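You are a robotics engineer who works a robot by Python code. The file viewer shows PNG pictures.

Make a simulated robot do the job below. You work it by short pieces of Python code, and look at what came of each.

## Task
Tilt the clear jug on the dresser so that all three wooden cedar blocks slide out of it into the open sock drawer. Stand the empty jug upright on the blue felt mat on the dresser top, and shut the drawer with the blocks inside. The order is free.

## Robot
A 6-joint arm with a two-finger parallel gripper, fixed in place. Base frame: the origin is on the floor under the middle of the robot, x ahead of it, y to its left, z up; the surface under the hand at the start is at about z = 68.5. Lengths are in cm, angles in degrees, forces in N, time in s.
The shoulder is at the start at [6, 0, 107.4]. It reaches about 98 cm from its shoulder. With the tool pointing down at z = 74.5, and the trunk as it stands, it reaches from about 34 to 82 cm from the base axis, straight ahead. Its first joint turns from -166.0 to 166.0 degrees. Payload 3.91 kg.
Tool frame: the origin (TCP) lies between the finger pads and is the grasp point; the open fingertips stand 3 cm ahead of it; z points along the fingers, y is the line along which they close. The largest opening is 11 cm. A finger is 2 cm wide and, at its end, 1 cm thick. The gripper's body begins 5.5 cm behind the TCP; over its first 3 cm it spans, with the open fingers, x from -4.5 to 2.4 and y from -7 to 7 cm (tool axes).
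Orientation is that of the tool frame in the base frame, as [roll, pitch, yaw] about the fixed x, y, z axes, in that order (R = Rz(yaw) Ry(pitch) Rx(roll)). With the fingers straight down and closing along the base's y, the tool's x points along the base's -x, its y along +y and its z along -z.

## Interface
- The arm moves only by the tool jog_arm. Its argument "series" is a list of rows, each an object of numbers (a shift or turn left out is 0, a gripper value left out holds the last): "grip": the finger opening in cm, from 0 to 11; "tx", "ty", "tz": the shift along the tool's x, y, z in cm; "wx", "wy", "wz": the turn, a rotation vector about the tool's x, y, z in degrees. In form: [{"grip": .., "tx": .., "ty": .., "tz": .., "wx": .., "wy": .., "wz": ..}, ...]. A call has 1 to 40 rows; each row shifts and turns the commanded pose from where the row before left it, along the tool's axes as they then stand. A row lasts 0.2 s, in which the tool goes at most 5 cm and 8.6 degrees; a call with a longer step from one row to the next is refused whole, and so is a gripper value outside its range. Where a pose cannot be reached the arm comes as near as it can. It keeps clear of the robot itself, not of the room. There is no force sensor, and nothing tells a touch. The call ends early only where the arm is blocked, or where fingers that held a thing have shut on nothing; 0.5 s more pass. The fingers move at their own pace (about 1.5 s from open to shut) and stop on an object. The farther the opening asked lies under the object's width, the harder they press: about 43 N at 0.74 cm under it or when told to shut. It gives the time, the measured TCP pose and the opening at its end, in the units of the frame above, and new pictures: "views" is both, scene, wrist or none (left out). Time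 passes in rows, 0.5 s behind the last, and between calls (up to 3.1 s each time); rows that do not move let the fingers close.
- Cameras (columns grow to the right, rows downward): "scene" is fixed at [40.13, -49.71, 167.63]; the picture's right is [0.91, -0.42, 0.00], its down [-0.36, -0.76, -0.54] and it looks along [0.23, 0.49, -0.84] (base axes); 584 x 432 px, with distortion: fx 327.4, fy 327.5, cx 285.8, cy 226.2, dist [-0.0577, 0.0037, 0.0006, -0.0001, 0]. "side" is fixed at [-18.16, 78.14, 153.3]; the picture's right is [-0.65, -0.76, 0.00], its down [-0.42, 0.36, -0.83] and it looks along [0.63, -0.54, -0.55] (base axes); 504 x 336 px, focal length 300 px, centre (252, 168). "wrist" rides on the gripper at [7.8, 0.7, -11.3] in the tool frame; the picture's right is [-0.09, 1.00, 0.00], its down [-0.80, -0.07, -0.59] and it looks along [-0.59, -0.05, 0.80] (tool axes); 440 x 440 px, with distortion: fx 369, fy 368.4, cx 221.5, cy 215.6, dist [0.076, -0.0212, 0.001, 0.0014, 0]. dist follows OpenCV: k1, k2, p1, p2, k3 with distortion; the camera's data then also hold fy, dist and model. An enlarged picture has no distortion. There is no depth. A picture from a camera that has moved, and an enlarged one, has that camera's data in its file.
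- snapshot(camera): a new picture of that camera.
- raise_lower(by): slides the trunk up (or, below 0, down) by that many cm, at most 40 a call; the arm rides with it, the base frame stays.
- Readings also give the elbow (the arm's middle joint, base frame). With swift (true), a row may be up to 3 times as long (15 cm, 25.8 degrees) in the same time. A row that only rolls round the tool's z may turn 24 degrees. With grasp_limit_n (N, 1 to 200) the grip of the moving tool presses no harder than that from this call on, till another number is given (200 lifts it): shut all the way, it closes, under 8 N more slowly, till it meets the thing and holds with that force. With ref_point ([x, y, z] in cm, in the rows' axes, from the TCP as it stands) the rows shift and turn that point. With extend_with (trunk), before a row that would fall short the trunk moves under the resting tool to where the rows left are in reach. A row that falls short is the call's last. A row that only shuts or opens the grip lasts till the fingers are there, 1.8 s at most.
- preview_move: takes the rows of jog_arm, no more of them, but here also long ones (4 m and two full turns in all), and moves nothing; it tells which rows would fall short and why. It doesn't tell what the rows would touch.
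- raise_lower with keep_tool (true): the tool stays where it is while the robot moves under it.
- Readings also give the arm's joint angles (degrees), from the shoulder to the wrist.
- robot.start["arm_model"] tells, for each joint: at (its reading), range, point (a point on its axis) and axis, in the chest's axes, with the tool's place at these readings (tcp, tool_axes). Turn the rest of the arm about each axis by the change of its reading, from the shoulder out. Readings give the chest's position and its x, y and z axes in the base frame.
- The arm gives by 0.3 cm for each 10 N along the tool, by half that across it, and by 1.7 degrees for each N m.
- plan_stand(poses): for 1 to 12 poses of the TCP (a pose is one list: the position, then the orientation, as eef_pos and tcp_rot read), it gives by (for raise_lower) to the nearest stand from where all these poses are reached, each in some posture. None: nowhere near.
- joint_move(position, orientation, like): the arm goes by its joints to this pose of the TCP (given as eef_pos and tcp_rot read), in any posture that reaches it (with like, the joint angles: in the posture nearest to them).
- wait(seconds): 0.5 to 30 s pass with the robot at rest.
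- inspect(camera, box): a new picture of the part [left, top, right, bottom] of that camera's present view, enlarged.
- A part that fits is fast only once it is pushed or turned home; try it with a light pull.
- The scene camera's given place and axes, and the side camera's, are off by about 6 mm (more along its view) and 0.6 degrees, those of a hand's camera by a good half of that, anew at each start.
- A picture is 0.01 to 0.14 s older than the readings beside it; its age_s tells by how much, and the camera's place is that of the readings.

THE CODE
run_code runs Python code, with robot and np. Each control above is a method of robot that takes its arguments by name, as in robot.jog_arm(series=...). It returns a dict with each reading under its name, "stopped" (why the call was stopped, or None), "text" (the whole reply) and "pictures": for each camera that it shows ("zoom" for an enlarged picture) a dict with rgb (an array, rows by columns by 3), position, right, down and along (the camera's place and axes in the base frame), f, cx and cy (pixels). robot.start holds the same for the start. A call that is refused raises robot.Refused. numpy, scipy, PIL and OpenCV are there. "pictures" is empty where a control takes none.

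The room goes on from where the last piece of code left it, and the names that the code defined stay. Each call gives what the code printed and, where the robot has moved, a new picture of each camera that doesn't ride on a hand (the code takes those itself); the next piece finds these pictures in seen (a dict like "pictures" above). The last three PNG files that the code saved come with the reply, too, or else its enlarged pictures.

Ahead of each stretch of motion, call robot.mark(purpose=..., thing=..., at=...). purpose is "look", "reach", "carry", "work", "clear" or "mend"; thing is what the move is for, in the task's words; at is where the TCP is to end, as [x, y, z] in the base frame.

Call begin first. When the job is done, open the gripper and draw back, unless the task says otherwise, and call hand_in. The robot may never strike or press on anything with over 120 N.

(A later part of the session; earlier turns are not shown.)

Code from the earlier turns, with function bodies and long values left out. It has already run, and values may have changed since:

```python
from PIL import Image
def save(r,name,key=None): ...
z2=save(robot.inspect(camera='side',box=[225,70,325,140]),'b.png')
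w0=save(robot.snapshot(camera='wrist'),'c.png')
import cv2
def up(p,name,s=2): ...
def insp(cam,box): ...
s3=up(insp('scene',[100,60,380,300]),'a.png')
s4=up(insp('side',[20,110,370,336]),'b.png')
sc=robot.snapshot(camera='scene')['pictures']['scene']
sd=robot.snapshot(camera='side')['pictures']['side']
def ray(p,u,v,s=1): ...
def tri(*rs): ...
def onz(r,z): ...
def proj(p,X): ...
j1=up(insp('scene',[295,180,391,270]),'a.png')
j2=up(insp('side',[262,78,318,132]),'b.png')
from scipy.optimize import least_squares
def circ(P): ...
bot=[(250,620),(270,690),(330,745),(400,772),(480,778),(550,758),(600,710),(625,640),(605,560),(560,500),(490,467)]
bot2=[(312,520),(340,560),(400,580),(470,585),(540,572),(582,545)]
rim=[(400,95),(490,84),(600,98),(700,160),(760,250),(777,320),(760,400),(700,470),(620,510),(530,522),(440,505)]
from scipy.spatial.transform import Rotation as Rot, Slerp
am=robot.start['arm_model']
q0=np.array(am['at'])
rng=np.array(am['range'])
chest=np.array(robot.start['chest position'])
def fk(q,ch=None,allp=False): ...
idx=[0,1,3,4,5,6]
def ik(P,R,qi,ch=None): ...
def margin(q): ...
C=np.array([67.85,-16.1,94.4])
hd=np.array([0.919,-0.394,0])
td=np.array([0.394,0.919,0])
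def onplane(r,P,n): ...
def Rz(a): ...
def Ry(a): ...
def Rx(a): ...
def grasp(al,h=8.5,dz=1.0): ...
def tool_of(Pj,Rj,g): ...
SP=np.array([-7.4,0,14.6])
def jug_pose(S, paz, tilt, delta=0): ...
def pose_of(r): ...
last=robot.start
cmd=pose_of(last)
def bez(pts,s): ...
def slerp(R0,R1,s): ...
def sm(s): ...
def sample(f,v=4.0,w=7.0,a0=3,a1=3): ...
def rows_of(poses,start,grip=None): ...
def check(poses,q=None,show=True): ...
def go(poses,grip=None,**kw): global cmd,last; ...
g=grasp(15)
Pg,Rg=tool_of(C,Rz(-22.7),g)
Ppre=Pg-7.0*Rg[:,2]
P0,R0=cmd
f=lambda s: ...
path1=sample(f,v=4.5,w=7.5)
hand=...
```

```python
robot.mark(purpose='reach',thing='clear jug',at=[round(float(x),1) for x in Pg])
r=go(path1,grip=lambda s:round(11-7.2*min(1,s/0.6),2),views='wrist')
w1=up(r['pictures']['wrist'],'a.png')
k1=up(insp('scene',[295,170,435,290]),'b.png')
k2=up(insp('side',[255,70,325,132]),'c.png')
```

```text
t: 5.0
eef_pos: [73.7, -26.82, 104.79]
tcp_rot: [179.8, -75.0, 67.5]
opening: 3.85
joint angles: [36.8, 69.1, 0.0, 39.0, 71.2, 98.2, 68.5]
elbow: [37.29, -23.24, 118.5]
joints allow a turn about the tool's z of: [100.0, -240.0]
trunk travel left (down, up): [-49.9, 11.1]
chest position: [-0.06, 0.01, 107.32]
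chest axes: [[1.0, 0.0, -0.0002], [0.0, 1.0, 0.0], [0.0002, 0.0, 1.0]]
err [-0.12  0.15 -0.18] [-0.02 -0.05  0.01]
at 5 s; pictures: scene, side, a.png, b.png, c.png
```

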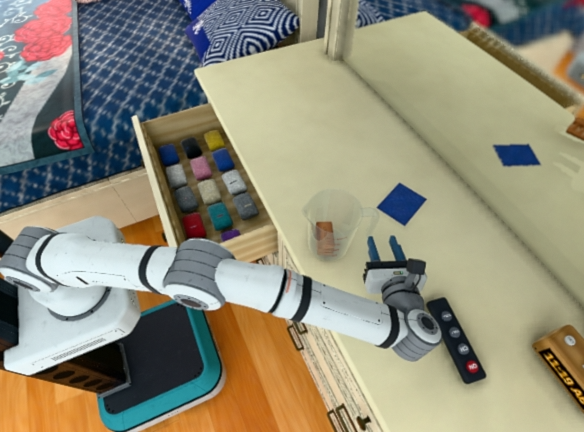

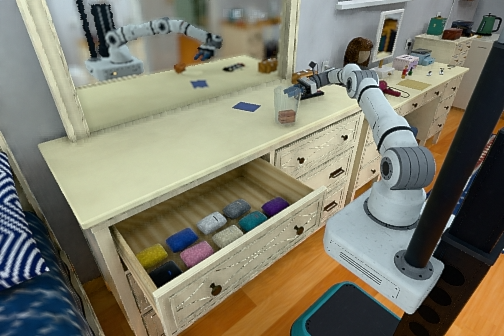

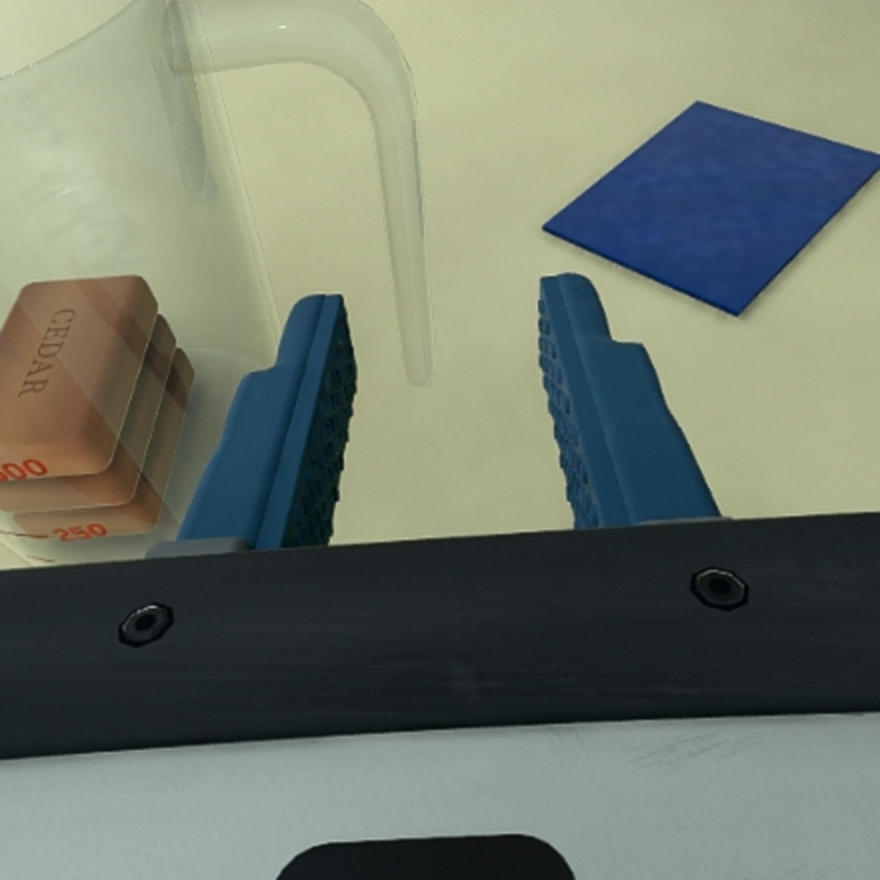

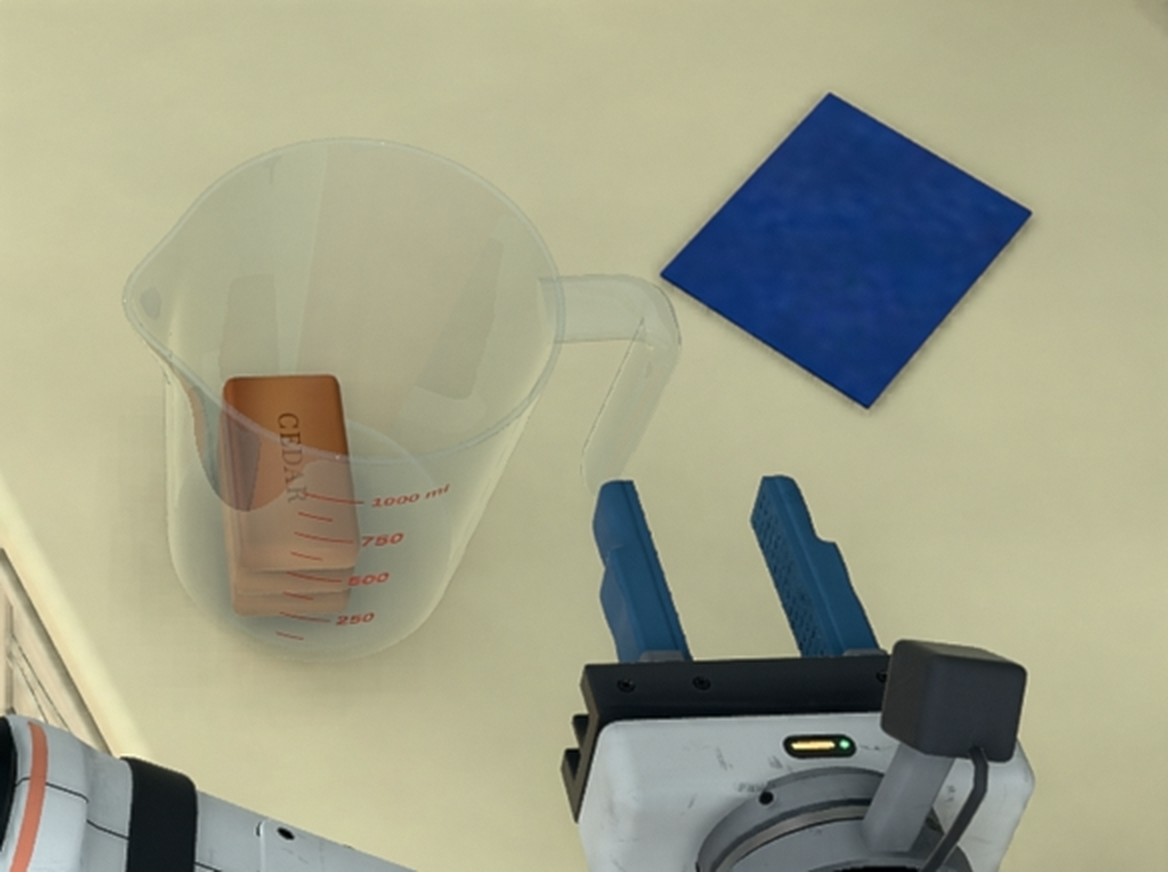

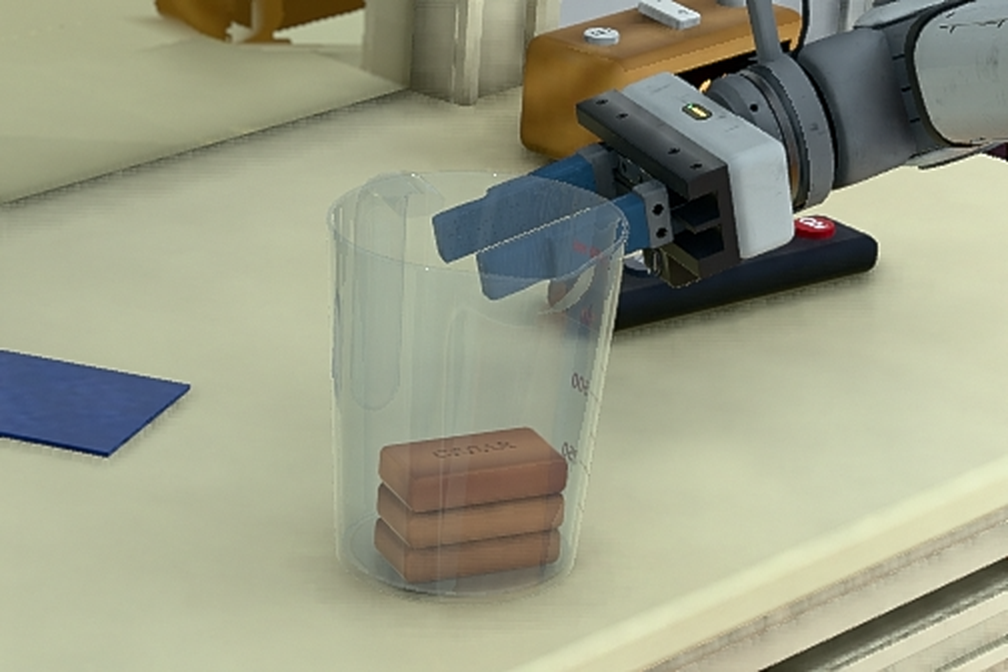

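```python
T0=pose_of(robot.start);T1=pose_of(last)
def corr(p,x):
    p=dict(p);B=np.c_[p['right'],p['down'],p['along']]
    p['position']=np.array(p['position'])+B@x[:3]
    B=B@Rot.from_rotvec(np.radians(x[3:6])).as_matrix()
    p['right'],p['down'],p['along']=B.T; return p
# obs: (cam index, picture, u, v, scale)
free={
'matA':[(0,k1,829,93,2),(1,z2,46,181,1),(2,w1,697,101,2)],
'matB':[(0,k1,1032,212,2),(1,z2,85,152,1)],
'matC':[(0,k1,869,407,2),(1,k2,190,384,2),(2,w1,739,315,2)],
'matD':[(0,k1,661,274,2),(1,k2,108,454,2),(2,w1,543,227,2)],
'hb':[(0,j1,826,562,2),(1,k2,372,407,2),(2,w1,421,372,2)],
'dfo':[(0,s3,199,214,2),(1,s4,394,556,2)],
'dfi':[(0,s3,216,209,2),(1,s4,384,545,2)],
'dno':[(0,s3,358,728,2),(1,s4,884,246,2)],
'dni':[(0,s3,382,720,2),(1,s4,873,239,2)],
'kf':[(0,s3,240,381,2),(1,s4,567,541,2)],
'kn':[(0,s3,320,646,2),(1,s4,808,369,2)],
'ko':[(0,s3,792,850,2),(1,s4,812,167,2)],
'sg':[(0,s3,620,534,2),(1,s4,630,287,2),(2,w0,243.5,124,1)],
'sw':[(0,s3,568,452,2),(1,s4,562,332,2),(2,w0,324.5,109,1)],
'top':[(0,s3,428,46,2),(1,s4,182,356,2)],
}
def tl(T,x): return T[0]+T[1]@np.array(x,float)
known=[(tl(T1,(1,-1.92,3)),[(2,w1,342,295,2),(0,k1,632,481,2)]),(tl(T1,(1,1.92,3)),[(2,w1,541,277,2),(0,k1,766,477,2),(1,k2,433,216,2)]),
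(tl(T1,(-1,1.92,3)),[(0,k1,752,522,2),(1,k2,444,263,2)]),
(tl(T0,(-1,-5.5,3)),[(1,j2,434,452,2)]),(tl(T0,(1,-5.5,3)),[(1,j2,490,475,2)]),(tl(T0,(1,5.5,3)),[(1,j2,160,602,2)]),
(tl(T0,(1,-6.3,3)),[(0,s3,353,326,2)]),(tl(T0,(-1,-6.3,3)),[(0,s3,381,319,2)])]
scr=[(-1,T1,(2,w1,146,624,2)),(1,T1,(2,w1,720,588,2)),(-1,T1,(0,k1,701,683,2)),(1,T1,(0,k1,883,677,2)),(1,T1,(1,k2,623,115,2)),(-1,T1,(1,k2,675,151,2)),(1,T0,(1,j2,311,200,2)),(-1,T0,(1,j2,467,151,2))]
names=list(free)
X0=np.concatenate([tri(*[ray(o[1],*o[2:]) for o in free[n]])[0] for n in names])
def rr(X,o,x,sg):
    oo,d=ray(corr(o[1],x[6*o[0]:6*o[0]+6]),*o[2:]); return np.cross(X-oo,d)/sg
def res(x):
    out=[x[:12]/0.6,x[12:18]/0.35,[(x[18]-2.4)/0.1]]
    for i,n in enumerate(names):
        for o in free[n]: out.append(rr(x[21+3*i:24+3*i],o,x,0.08 if n.startswith('mat') else 0.25))
    for X,os in known:
        for o in os: out.append(rr(X,o,x,0.12))
    for sg,T,o in scr: out.append(rr(tl(T,(x[18],sg*x[19],x[20])),o,x,0.08))
    return np.concatenate(out)
s=least_squares(res,np.r_[np.zeros(18),2.4,2.5,-6.5,X0]); cx=s.x
print(s.cost,cx[:18].reshape(3,6),cx[18:21])
PT={n:cx[21+3*i:24+3*i] for i,n in enumerate(names)}
for n in names: print(n,PT[n])
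cS=lambda p:corr(p,cx[:6]); cD=lambda p:corr(p,cx[6:12]); cW=lambda p:corr(p,cx[12:18])
M=np.mean([PT['mat'+k] for k in 'ABCD'],0);print('mat',M)
zt=M[2]-0.25
print(circ([onz(ray(cS(j1),*b,2),zt+0.2) for b in bot]),circ([onz(ray(cD(j2),*b,2),zt+0.2) for b in bot2]))
rim2=[(329,220),(345,196),(400,175),(480,170),(560,180),(350,248),(420,270)]
for z in (108.5,109,109.5,110): print(z,circ([onz(ray(cS(j1),*b,2),z) for b in rim]),circ([onz(ray(cD(k2),*b,2),z) for b in rim2]))
for uv in [(377,150),(417,150),(393,250),(425,250),(405,350),(431,350)]:
    X=onplane(ray(cW(w1),*uv,2),PT['hb'],Rz(-22.7)[:,1]); print(X,Rg.T@(X-Pg))
```

```text
22.390932752428338 [[-0.04 -0.05  1.37 -0.07 -0.35 -0.09]
 [ 0.38 -0.33  0.18 -0.12  0.34  0.18]
 [-0.05  0.19  0.63 -0.1   0.01  0.06]] [ 2.31  2.53 -6.42]
matA [94.95 -7.25 95.32]
matB [ 98.51 -15.39  95.3 ]
matC [ 87.59 -20.11  95.32]
matD [ 84.08 -11.92  95.29]
hb [ 75.5  -19.97  98.06]
dfo [29.35 66.8  87.46]
dfi [31.05 66.98 87.32]
dno [29.31  0.57 87.01]
dni [31.15  0.45 87.01]
kf [26.92 51.71 77.75]
kn [26.99 16.14 77.46]
ko [ 57.2  -19.04  77.28]
sg [56.92 19.74 73.11]
sw [55.84 32.3  72.88]
top [57.68 73.82 94.4 ]
mat [ 91.28 -13.67  95.31]
(array([ 66.87, -16.16]), np.float64(4.869992631898656), np.float64(0.056457393549564604)) (array([ 67.29, -16.72]), np.float64(5.000442507034668), np.float64(0.05026228624272295))
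108.5 (array([ 67.45, -15.59]), np.float64(6.071967103757752), np.float64(0.06284012423596844)) (array([ 68.61, -18.67]), np.float64(6.372229229807057), np.float64(0.07084581653534916))
109 (array([ 67.21, -15.87]), np.float64(6.019624037762677), np.float64(0.0622984143232232)) (array([ 67.64, -17.6 ]), np.float64(6.301378477476076), np.float64(0.0700581048539221))
109.5 (array([ 66.98, -16.16]), np.float64(5.967280971768942), np.float64(0.06175670441047474)) (array([ 66.68, -16.53]), np.float64(6.230527725144808), np.float64(0.06927039317249176))
110 (array([ 66.75, -16.45]), np.float64(5.9149379057732565), np.float64(0.06121499449772599)) (array([ 65.72, -15.45]), np.float64(6.1596769728136485), np.float64(0.06848268149106802))
[ 75.21 -19.85 105.74] [ 2.59 -1.47 -0.34]
[ 76.04 -20.2  105.66] [ 2.5  -0.57 -0.31]
[ 75.18 -19.84 102.98] [-0.08 -1.49  0.38]
[ 75.94 -20.16 102.9 ] [-0.16 -0.67  0.4 ]
[ 75.05 -19.78  99.36] [-3.58 -1.64  1.32]
[ 75.75 -20.08  99.28] [-3.66 -0.87  1.34]
at 5 s; pictures: none, as the robot has not moved
```

```python
Rj0=Rz(-22.7); bar=np.array([75.6,-20.0,103.3])
C=np.array([66.92,-16.35,95.0])
Pg=bar-0.9*Rg[:,2]
p0=cmd[0]
f=lambda s:(bez([p0,p0+1.0*Rg[:,2]-0.8*Rg[:,1],Pg-4.5*Rg[:,2],Pg],s),Rg)
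path=sample(f,v=1.6,a0=2,a1=2)
robot.mark(purpose='reach',thing='clear jug',at=[round(float(x),1) for x in Pg])
rows=rows_of(path,cmd)+[{}]+[{'grip':0}]+[{}]
last=robot.jog_arm(series=rows,views='wrist');cmd=path[-1];print(last['text'],Pg)
w2=up(last['pictures']['wrist'],'a.png')
k3=up(insp('scene',[295,170,435,290]),'b.png')
k4=up(insp('side',[255,70,325,132]),'c.png')
```

```text
t: 7.6
eef_pos: [75.19, -20.79, 103.44]
tcp_rot: [-177.2, -74.9, 64.6]
opening: 0.91
joint angles: [32.4, 64.8, 0.0, 50.1, 72.3, 92.3, 64.2]
elbow: [38.0, -20.25, 120.89]
joints allow a turn about the tool's z of: [100.0, -230.0]
trunk travel left (down, up): [-49.9, 11.1]
chest position: [-0.07, 0.01, 107.32]
chest axes: [[1.0, 0.0, -0.0001], [0.0, 1.0, 0.0], [0.0001, 0.0, 1.0]] [ 75.26 -20.8  103.53]
at 8 s; pictures: scene, side, a.png, b.png, c.png
```

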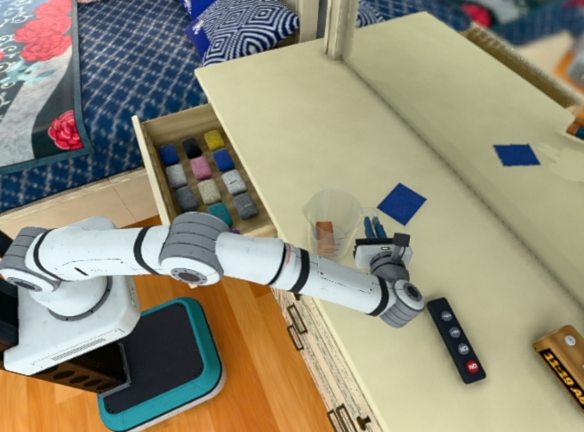

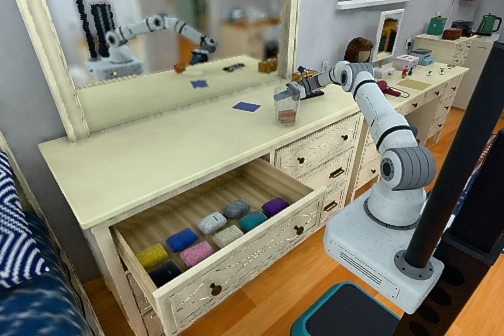

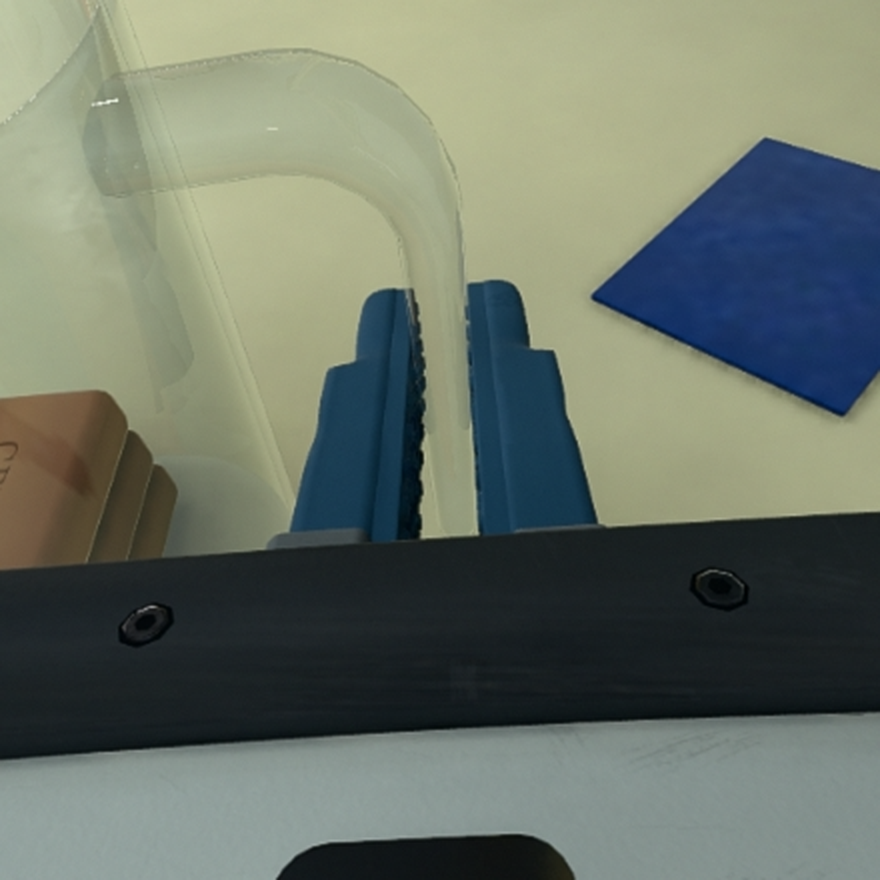

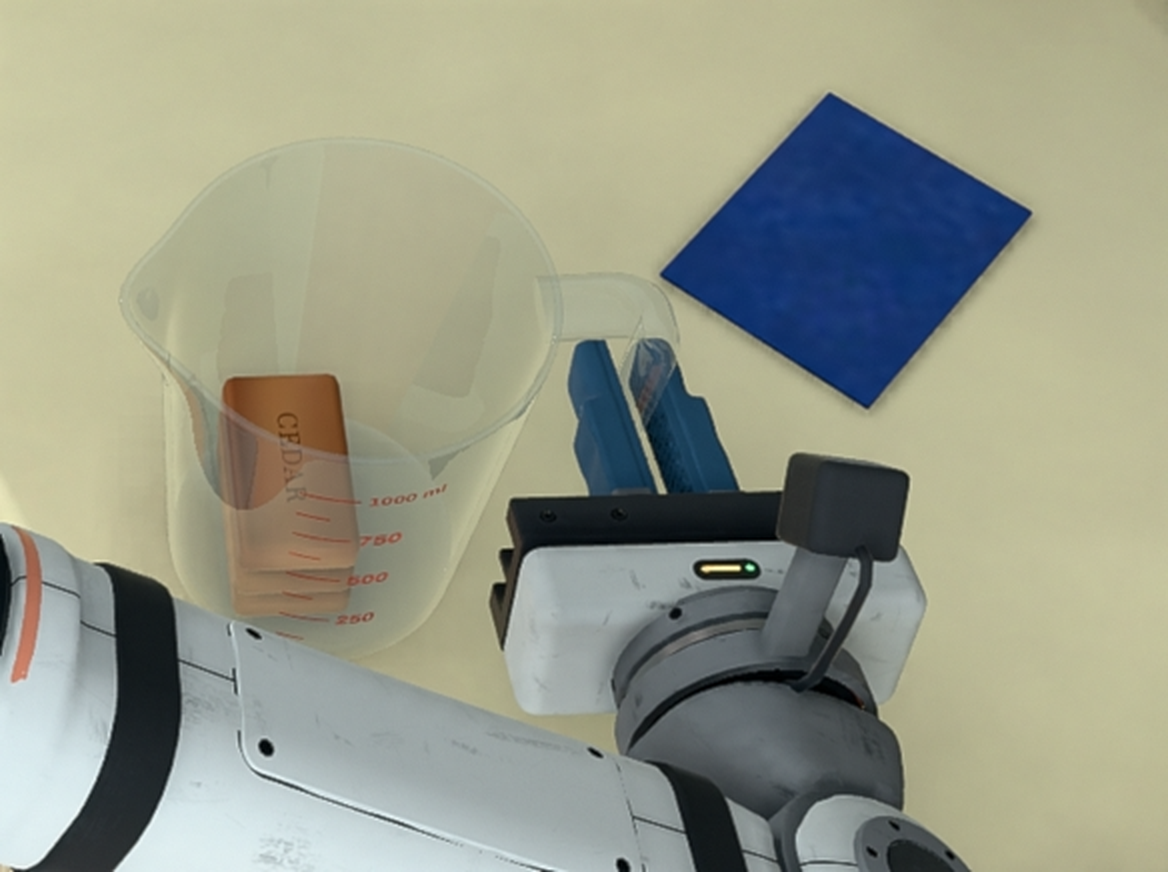

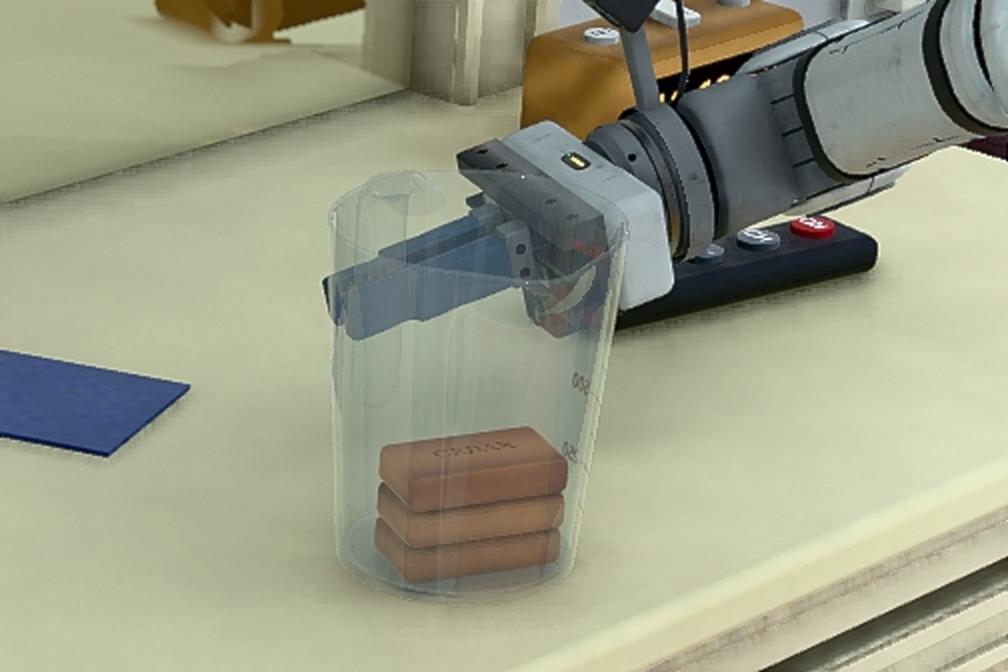

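```python
from scipy.interpolate import PchipInterpolator, CubicSpline
Tg=pose_of(last); Cg=C+np.array([-0.05,0.02,0])
g=(Rj0.T@(Pg-Cg),Rj0.T@Rg); gm=(Rj0.T@(Tg[0]-Cg),Rj0.T@Tg[1]); print(g,gm)
SP=np.array([-7.3,0,14.5])
an=np.radians(np.arange(0,360,15))
jugpts=np.array([[(4.95+1.15*h/14.5)*np.cos(a),(4.95+1.15*h/14.5)*np.sin(a),h] for h in np.linspace(0,14.5,10) for a in an]+[SP]+[[9.9,0,h] for h in np.linspace(2.5,13,8)])
hand=np.array([[x,y,z] for x in (-1,1) for y in (-2,2) for z in (3,0,-3)]+[[x,y,z] for x in (-4.5,0,2.4) for y in (-7,-3,0,3,7) for z in (-5.5,-8.5,-11)]+[[7.8+a,0.7+b,-12.3+c] for a in (-2.5,3) for b in (-2.5,2.5) for c in (-2.5,2.5)]+[[5.5*np.cos(a),5.5*np.sin(a),z] for a in an for z in (-14,-20,-25)]+[[-7,0,-12]])
boxes={'top':([56.8,-80,91.5],[118,74,95.1]),'body':([59,-80,0],[118,74,92]),'front':([29.2,0.4,66],[32.3,67,87.4]),'socks':([30,0,60],[60,67,73.3]),'sideR':([30,1,66],[60,3.5,86]),'sideL':([30,64,66],[60,66.5,86]),'chest':([-20,-21,78],[18,21,92.5])}
def clear(X):
    o={}
    for n,(a,b) in boxes.items(): o[n]=round(float(np.linalg.norm(np.maximum(0,np.maximum(np.array(a)-X,X-np.array(b))),axis=1).min()),1)
    return {k:v for k,v in o.items() if v<12}
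tt=[0,30,60,85,100,115,125,135]
Sx=PchipInterpolator(tt,[42,40,39.5,39.6,40.4,41.8,42.8,43.6]);Sz=PchipInterpolator(tt,[114,104.5,95.2,88,84.8,83.3,83.2,84])
YP=42;PAZ=173
pourj=lambda t:jug_pose(np.array([Sx(t),YP,Sz(t)]),PAZ,t)
Pe,Re=pourj(0)
carryj=lambda s:(bez([Cg,Cg+[0,0,9],Cg+[-8,12,7],Pe+[1,-18,2],Pe],s),slerp(Rj0,Re,sm((s-0.2)/0.8)))
pathc=sample(lambda s:tool_of(*carryj(s),g),v=lambda s:1.8+2.4*sm(s/0.35),a0=2,a1=4)
q=check(pathc)
for t in list(range(0,131,10))+[135]:
    Pj,Rj=pourj(t);P,R=tool_of(Pj,Rj,g);q,e=ik(P,R,q)
    print(t,P,q.round(0),round(margin(q)),'jug',clear(Pj+jugpts@Rj.T),'hand',clear(P+hand@R.T))
print(robot.preview_move(series=rows_of(pathc+[tool_of(*pourj(t),g) for t in range(15,136,15)],cmd))['text'])
```

```text
(array([ 9.47, -0.89,  8.53]), array([[-0.  ,  1.  , -0.  ],
       [ 0.26, -0.  ,  0.97],
       [ 0.97,  0.  , -0.26]])) (array([ 9.4 , -0.9 ,  8.44]), array([[ 0.01,  1.  , -0.  ],
       [ 0.26,  0.  ,  0.97],
       [ 0.97, -0.01, -0.26]]))
[ 75.26 -20.79 103.96] [32. 65.  0. 50. 72. 92. 64.] m 23 dq 0.4 e 0.0 cam [ 72. -29. 114.]
[ 75.13 -20.6  105.26] [32. 63.  0. 50. 72. 92. 65.] m 23 dq 1.4 e 0.0 cam [ 72. -29. 116.]
[ 74.61 -19.71 107.03] [32. 60.  0. 54. 73. 92. 64.] m 23 dq 3.5 e 0.0 cam [ 72. -28. 117.]
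[ 73.52 -17.75 108.52] [31. 56.  0. 61. 73. 91. 62.] m 24 dq 6.9 e 0.0 cam [ 71. -26. 119.]
[ 72.09 -14.74 109.49] [29. 51.  0. 69. 73. 89. 60.] m 26 dq 8.1 e 0.0 cam [ 69. -23. 120.]
[ 70.59 -11.15 110.  ] [27. 46.  0. 76. 74. 87. 57.] m 28 dq 7.5 e 0.0 cam [ 68. -20. 120.]
[ 69.19  -7.42 110.24] [25. 43.  0. 83. 75. 85. 54.] m 30 dq 6.3 e 0.0 cam [ 67. -16. 121.]
[ 67.87  -3.65 110.31] [22. 40.  0. 88. 76. 84. 52.] m 31 dq 5.4 e 0.0 cam [ 66. -12. 121.]
[ 66.64   0.15 110.29] [19. 38.  0. 93. 77. 82. 50.] m 33 dq 4.6 e 0.0 cam [ 65.  -9. 121.]
[ 65.48   3.96 110.21] [16. 36.  0. 97. 79. 80. 49.] m 35 dq 3.9 e 0.0 cam [ 64.  -5. 121.]
[ 64.39   7.8  110.09] [ 12.  34.   0. 100.  80.  78.  47.] m 37 dq 3.6 e 0.0 cam [ 63.  -1. 121.]
[ 63.36  11.66 109.93] [  8.  33.   0. 102.  82.  76.  46.] m 39 dq 3.8 e 0.0 cam [ 62.   3. 120.]
[ 62.4   15.53 109.75] [  4.  32.   0. 104.  85.  74.  45.] m 41 dq 4.0 e 0.0 cam [ 61.   7. 120.]
[ 61.51  19.41 109.54] [  0.  32.   0. 106.  87.  72.  45.] m 41 dq 4.1 e 0.0 cam [ 61.  11. 120.]
[ 60.7   23.32 109.31] [ -4.  31.   0. 106.  90.  70.  44.] m 41 dq 4.3 e 0.0 cam [ 60.  14. 120.]
[ 59.98  27.23 109.05] [ -8.  32.   0. 106.  92.  68.  44.] m 41 dq 4.3 e 0.0 cam [ 59.  18. 120.]
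[ 59.36  31.17 108.76] [-13.  32.   0. 106.  95.  65.  43.] m 41 dq 4.3 e 0.0 cam [ 59.  22. 119.]
[ 58.92  34.62 108.47] [-17.  33.   0. 105.  97.  63.  43.] m 42 dq 3.7 e 0.0 cam [ 58.  26. 119.]
[ 58.67  37.1  108.24] [-19.  34.   0. 104.  99.  61.  43.] m 43 dq 2.6 e 0.0 cam [ 58.  28. 119.]
[ 58.57  38.58 108.09] [-21.  35.   0. 103. 100.  60.  44.] m 44 dq 1.5 e 0.0 cam [ 58.  30. 119.]
[ 58.54  39.08 108.03] [-21.  35.   0. 102. 101.  60.  44.] m 45 dq 0.5 e 0.0 cam [ 58.  30. 118.]
0 [ 58.54  39.08 108.03] [-21.  35.   0. 102. 101.  60.  44.] 45 jug {'top': 5.1, 'body': 8.9} hand {'top': 9.3}
10 [ 58.45  38.98 107.85] [-22.  34.   0. 104. 104.  59.  31.] 43 jug {'top': 3.7, 'body': 7.5} hand {'top': 9.1}
20 [ 57.99  38.95 107.77] [-22.  33.   0. 107. 108.  57.  18.] 40 jug {'top': 2.8, 'body': 6.5} hand {'top': 9.0}
30 [ 57.27  38.99 107.72] [-23.  32.   0. 110. 113.  57.   5.] 37 jug {'top': 1.9, 'body': 5.6} hand {'top': 8.2}
40 [ 56.2   39.09 107.57] [-24.  31.   0. 113. 119.  58. -10.] 34 jug {'top': 1.0, 'body': 4.7} hand {'top': 7.5, 'body': 11.3}
50 [ 54.7   39.25 107.25] [-25.  31.   0. 117. 124.  59. -24.] 30 jug {'top': 0.4, 'body': 4.0} hand {'top': 7.1, 'body': 10.9}
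60 [ 52.84  39.47 106.74] [-27.  30.   0. 120. 130.  62. -39.] 27 jug {'top': 0.3, 'body': 3.6, 'front': 10.6} hand {'top': 7.0, 'body': 10.7}
70 [ 50.67  39.74 105.89] [-29.  31.   0. 124. 136.  66. -54.] 23 jug {'top': 0.3, 'body': 3.4, 'front': 8.7} hand {'top': 7.3, 'body': 10.8}
80 [ 48.18  40.05 104.76] [-31.  32.   0. 128. 141.  72. -68.] 19 jug {'top': 1.0, 'body': 3.7, 'front': 7.5} hand {'top': 8.1, 'body': 11.3}
90 [ 45.56  40.39 103.55] [-34.  34.   0. 131. 145.  78. -82.] 16 jug {'top': 2.1, 'body': 4.3, 'front': 7.2} hand {'top': 9.2, 'front': 11.1}
100 [ 43.23  40.76 102.35] [-36.  36.   0. 134. 148.  84. -94.] 13 jug {'top': 2.5, 'body': 4.6, 'front': 6.9, 'socks': 11.5} hand {'top': 10.3, 'front': 8.5}
110 [ 41.06  41.14 101.38] [ -38.   39.    0.  135.  150.   90. -107.] 12 jug {'top': 2.7, 'body': 4.9, 'front': 6.5, 'socks': 10.3} hand {'top': 11.4, 'front': 6.3, 'chest': 10.5}
120 [ 39.01  41.51 100.74] [ -41.   41.    0.  137.  151.   96. -118.] 10 jug {'top': 3.1, 'body': 5.4, 'front': 6.0, 'socks': 9.9} hand {'front': 4.6, 'chest': 8.4}
130 [ 36.95  41.88 100.13] [ -43.   43.    0.  137.  151.  100. -129.] 10 jug {'top': 4.0, 'body': 6.8, 'front': 5.4, 'socks': 10.1} hand {'front': 3.2, 'chest': 6.5}
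135 [ 35.91  42.05 100.08] [ -44.   44.    0.  138.  151.  102. -135.] 9 jug {'top': 4.7, 'body': 7.9, 'front': 5.2, 'socks': 10.7} hand {'front': 2.8, 'chest': 5.7}
every row is in reach
at 8 s; pictures: scene, side
```

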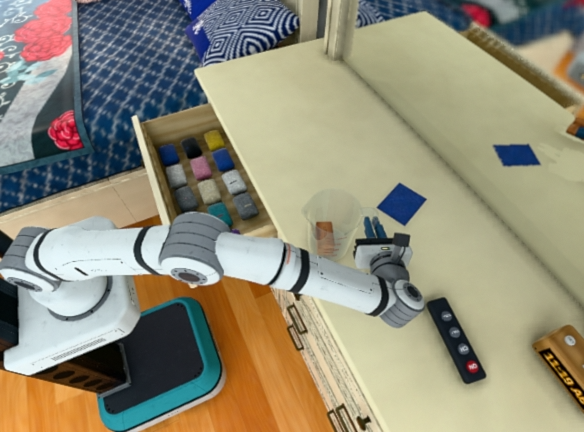

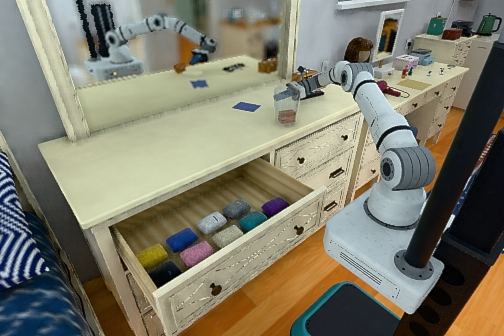

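```python
Sx=PchipInterpolator(tt,[42,38.4,37.6,38.9,40.3,41.8,42.8,43.6]);Sz=PchipInterpolator(tt,[114,105.0,95.4,88,84.8,83.3,83.2,84])
for t in range(0,131,10):
    Pj,Rj=pourj(t);P,R=tool_of(Pj,Rj,g);print(t,P,clear(Pj+jugpts@Rj.T))
robot.mark(purpose='carry',thing='clear jug',at=[round(float(x),1) for x in pathc[-1][0]])
r=go(pathc,views='wrist')
w3=up(r['pictures']['wrist'],'a.png')
def overlay(p,X,name,s=2):
    im=np.array(Image.fromarray(p['rgb']).resize((p['rgb'].shape[1]*s,p['rgb'].shape[0]*s),Image.LANCZOS))
    for u,v in proj(p,X):
        if abs(u)<5000 and abs(v)<5000: cv2.circle(im,(int(round((u+.5)*s-.5)),int(round((v+.5)*s-.5))),2,(255,0,0),-1)
    Image.fromarray(im).save(name)
def jug_now():
    P,R=pose_of(last);Rj=R@gm[1].T;return P-Rj@gm[0],Rj
outl=np.r_[jugpts[:24],jugpts[216:]]
Pj,Rj=jug_now()
k5=insp('scene',[170,50,310,170]);overlay(cS(k5),Pj+outl@Rj.T,'b.png')
k6=insp('side',[110,90,260,210]);overlay(cD(k6),Pj+outl@Rj.T,'c.png')
```

```text
0 [ 58.54  39.08 108.03] {'top': 5.1, 'body': 8.9}
10 [ 57.74  38.98 108.1 ] {'top': 4.2, 'body': 8.0}
20 [ 56.72  38.95 108.19] {'top': 3.7, 'body': 7.4}
30 [ 55.67  38.99 108.22] {'top': 3.1, 'body': 6.9}
40 [ 54.45  39.09 108.03] {'top': 2.5, 'body': 6.3}
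50 [ 52.84  39.25 107.58] {'top': 2.1, 'body': 5.7}
60 [ 50.94  39.47 106.94] {'top': 2.0, 'body': 5.3, 'front': 9.6}
70 [ 49.04  39.74 105.99] {'top': 1.9, 'body': 5.0, 'front': 7.4}
80 [ 47.16  40.05 104.79] {'top': 2.0, 'body': 4.7, 'front': 6.5}
90 [ 45.12  40.39 103.55] {'top': 2.5, 'body': 4.8, 'front': 6.8}
100 [ 43.13  40.76 102.35] {'top': 2.6, 'body': 4.7, 'front': 6.8, 'socks': 11.5}
110 [ 41.06  41.14 101.38] {'top': 2.7, 'body': 4.9, 'front': 6.5, 'socks': 10.3}
120 [ 39.01  41.51 100.74] {'top': 3.1, 'body': 5.4, 'front': 6.0, 'socks': 9.9}
130 [ 36.95  41.88 100.13] {'top': 4.0, 'body': 6.8, 'front': 5.4, 'socks': 10.1}
t: 12.4
eef_pos: [58.65, 39.13, 107.84]
tcp_rot: [-179.9, -75.2, 82.9]
opening: 0.88
joint angles: [-21.2, 35.1, 0.0, 102.5, 101.1, 60.2, 43.1]
elbow: [30.11, 9.44, 137.88]
joints allow a turn about the tool's z of: [130.0, -210.0]
trunk travel left (down, up): [-49.9, 11.1]
chest position: [-0.05, 0.02, 107.32]
chest axes: [[1.0, 0.0, -0.0003], [0.0, 1.0, -0.0001], [0.0003, 0.0001, 1.0]]
err [ 0.11  0.05 -0.19] [ 0.2  0.  -0. ]
at 12 s; pictures: scene, side, a.png, b.png, c.png
```

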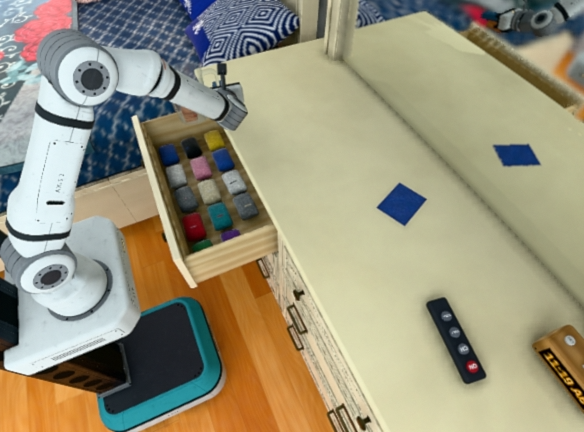

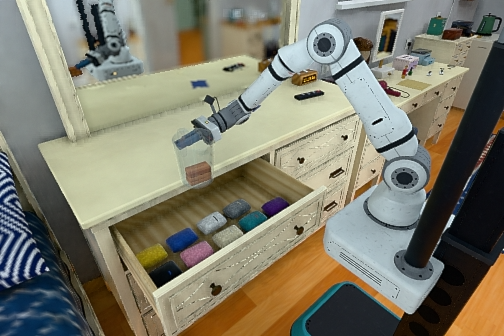

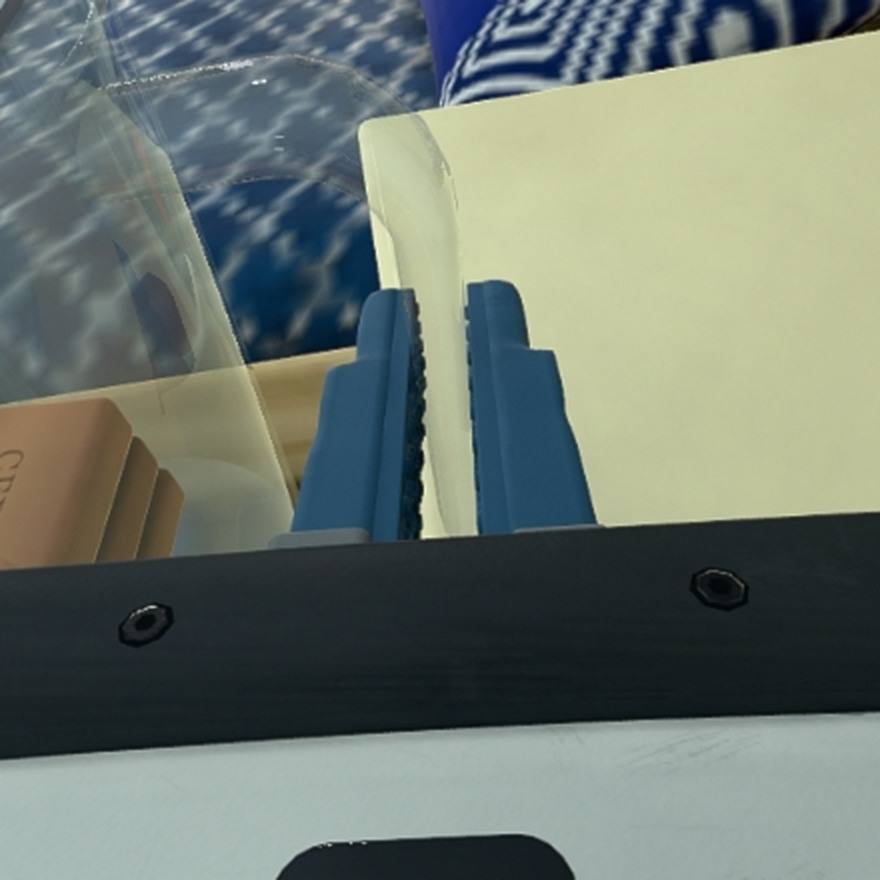

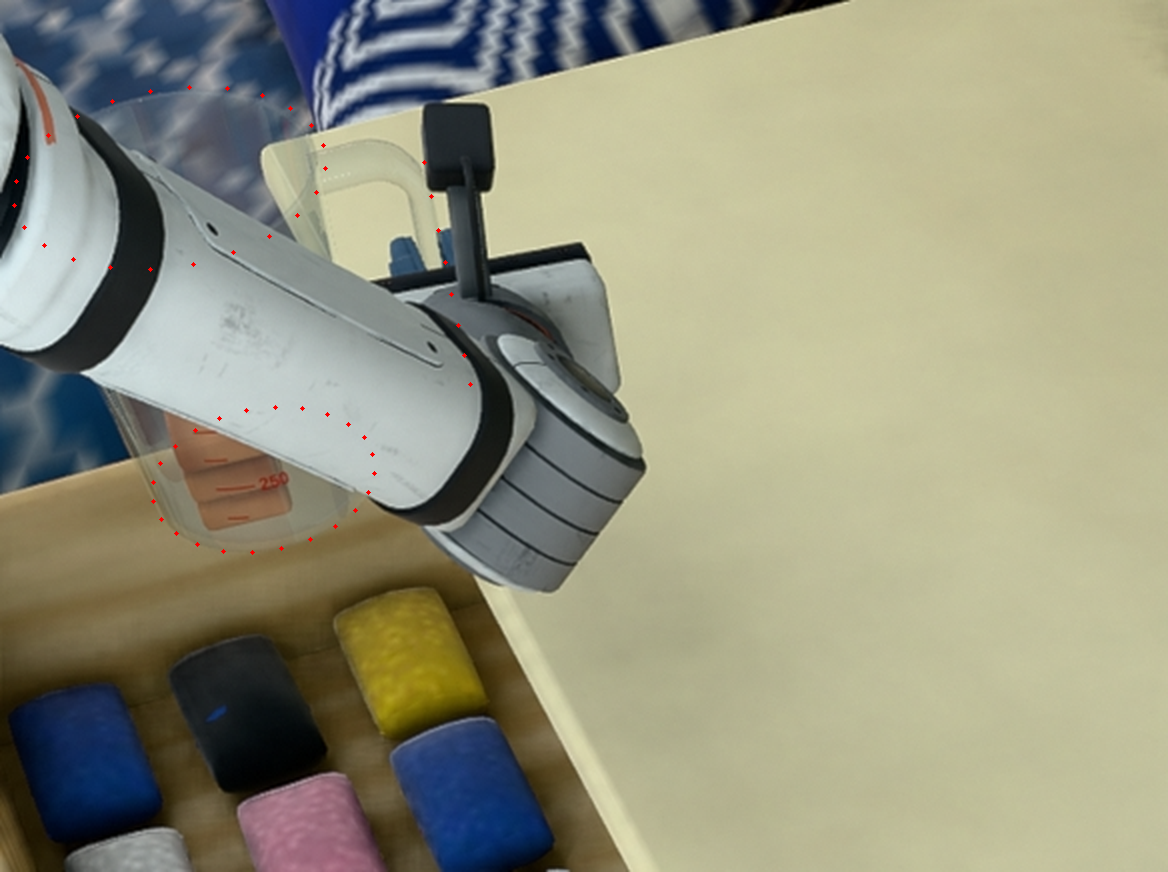

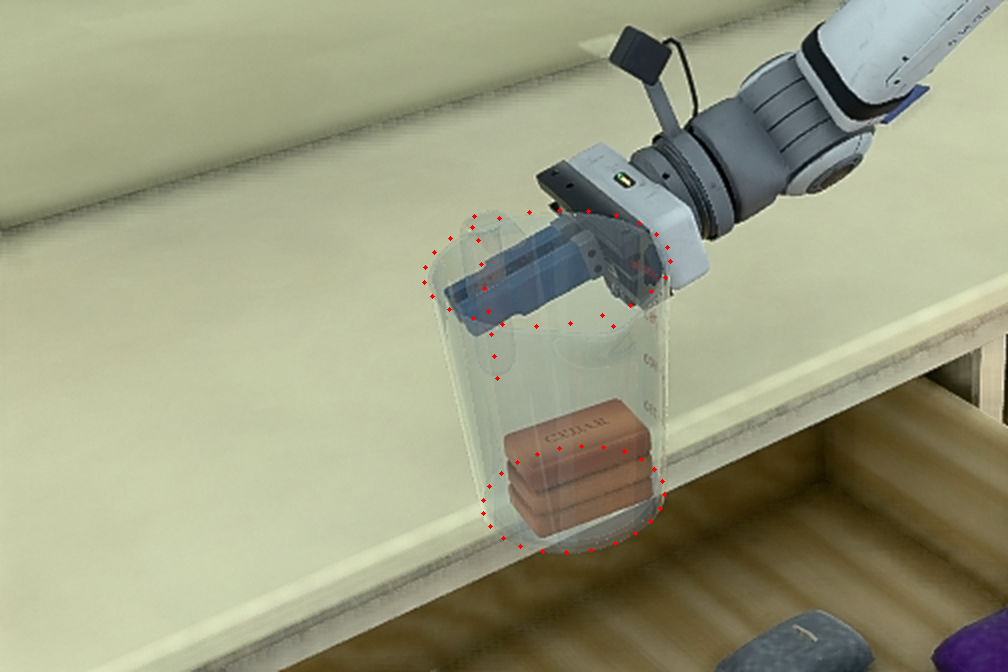

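```python
ed=[onz(ray(cW(w3),*uv,2),94.3) for uv in [(360,140),(380,285)]];print('edge',ed)
assert min(e[0] for e in ed)>56.0
TE=120
pathp=sample(lambda s:tool_of(*pourj(TE*s),g),v=3,w=lambda s:6.5-4.0*sm((s-0.5)/0.3),a0=2,a1=2)
print(len(pathp))
robot.mark(purpose='work',thing='clear jug (tilt the cedar blocks into the sock drawer)',at=[round(float(x),1) for x in pathp[-1][0]])
r=go(pathp,views='wrist')
w4=up(r['pictures']['wrist'],'a.png')
k7=up(insp('scene',[120,90,280,230]),'b.png')
k8=up(insp('side',[150,160,310,290]),'c.png')
```

```text
edge [array([57.34, 72.75, 94.3 ]), array([57.26, 59.25, 94.3 ])]
30
t: 18.6
eef_pos: [39.06, 41.71, 100.78]
tcp_rot: [81.5, 28.9, 155.8]
opening: 0.88
joint angles: [-40.9, 41.3, 0.0, 136.6, 151.2, 95.5, -118.0]
elbow: [28.17, 19.04, 135.18]
joints allow a turn about the tool's z of: [290.0, -50.0]
trunk travel left (down, up): [-49.9, 11.1]
chest position: [-0.05, 0.04, 107.32]
chest axes: [[1.0, 0.0, -0.0003], [0.0, 1.0, -0.0003], [0.0003, 0.0003, 1.0]]
err [0.05 0.2  0.04] [-0.01 -0.02 -0.01]
at 19 s; pictures: scene, side, a.png, b.png, c.png
```

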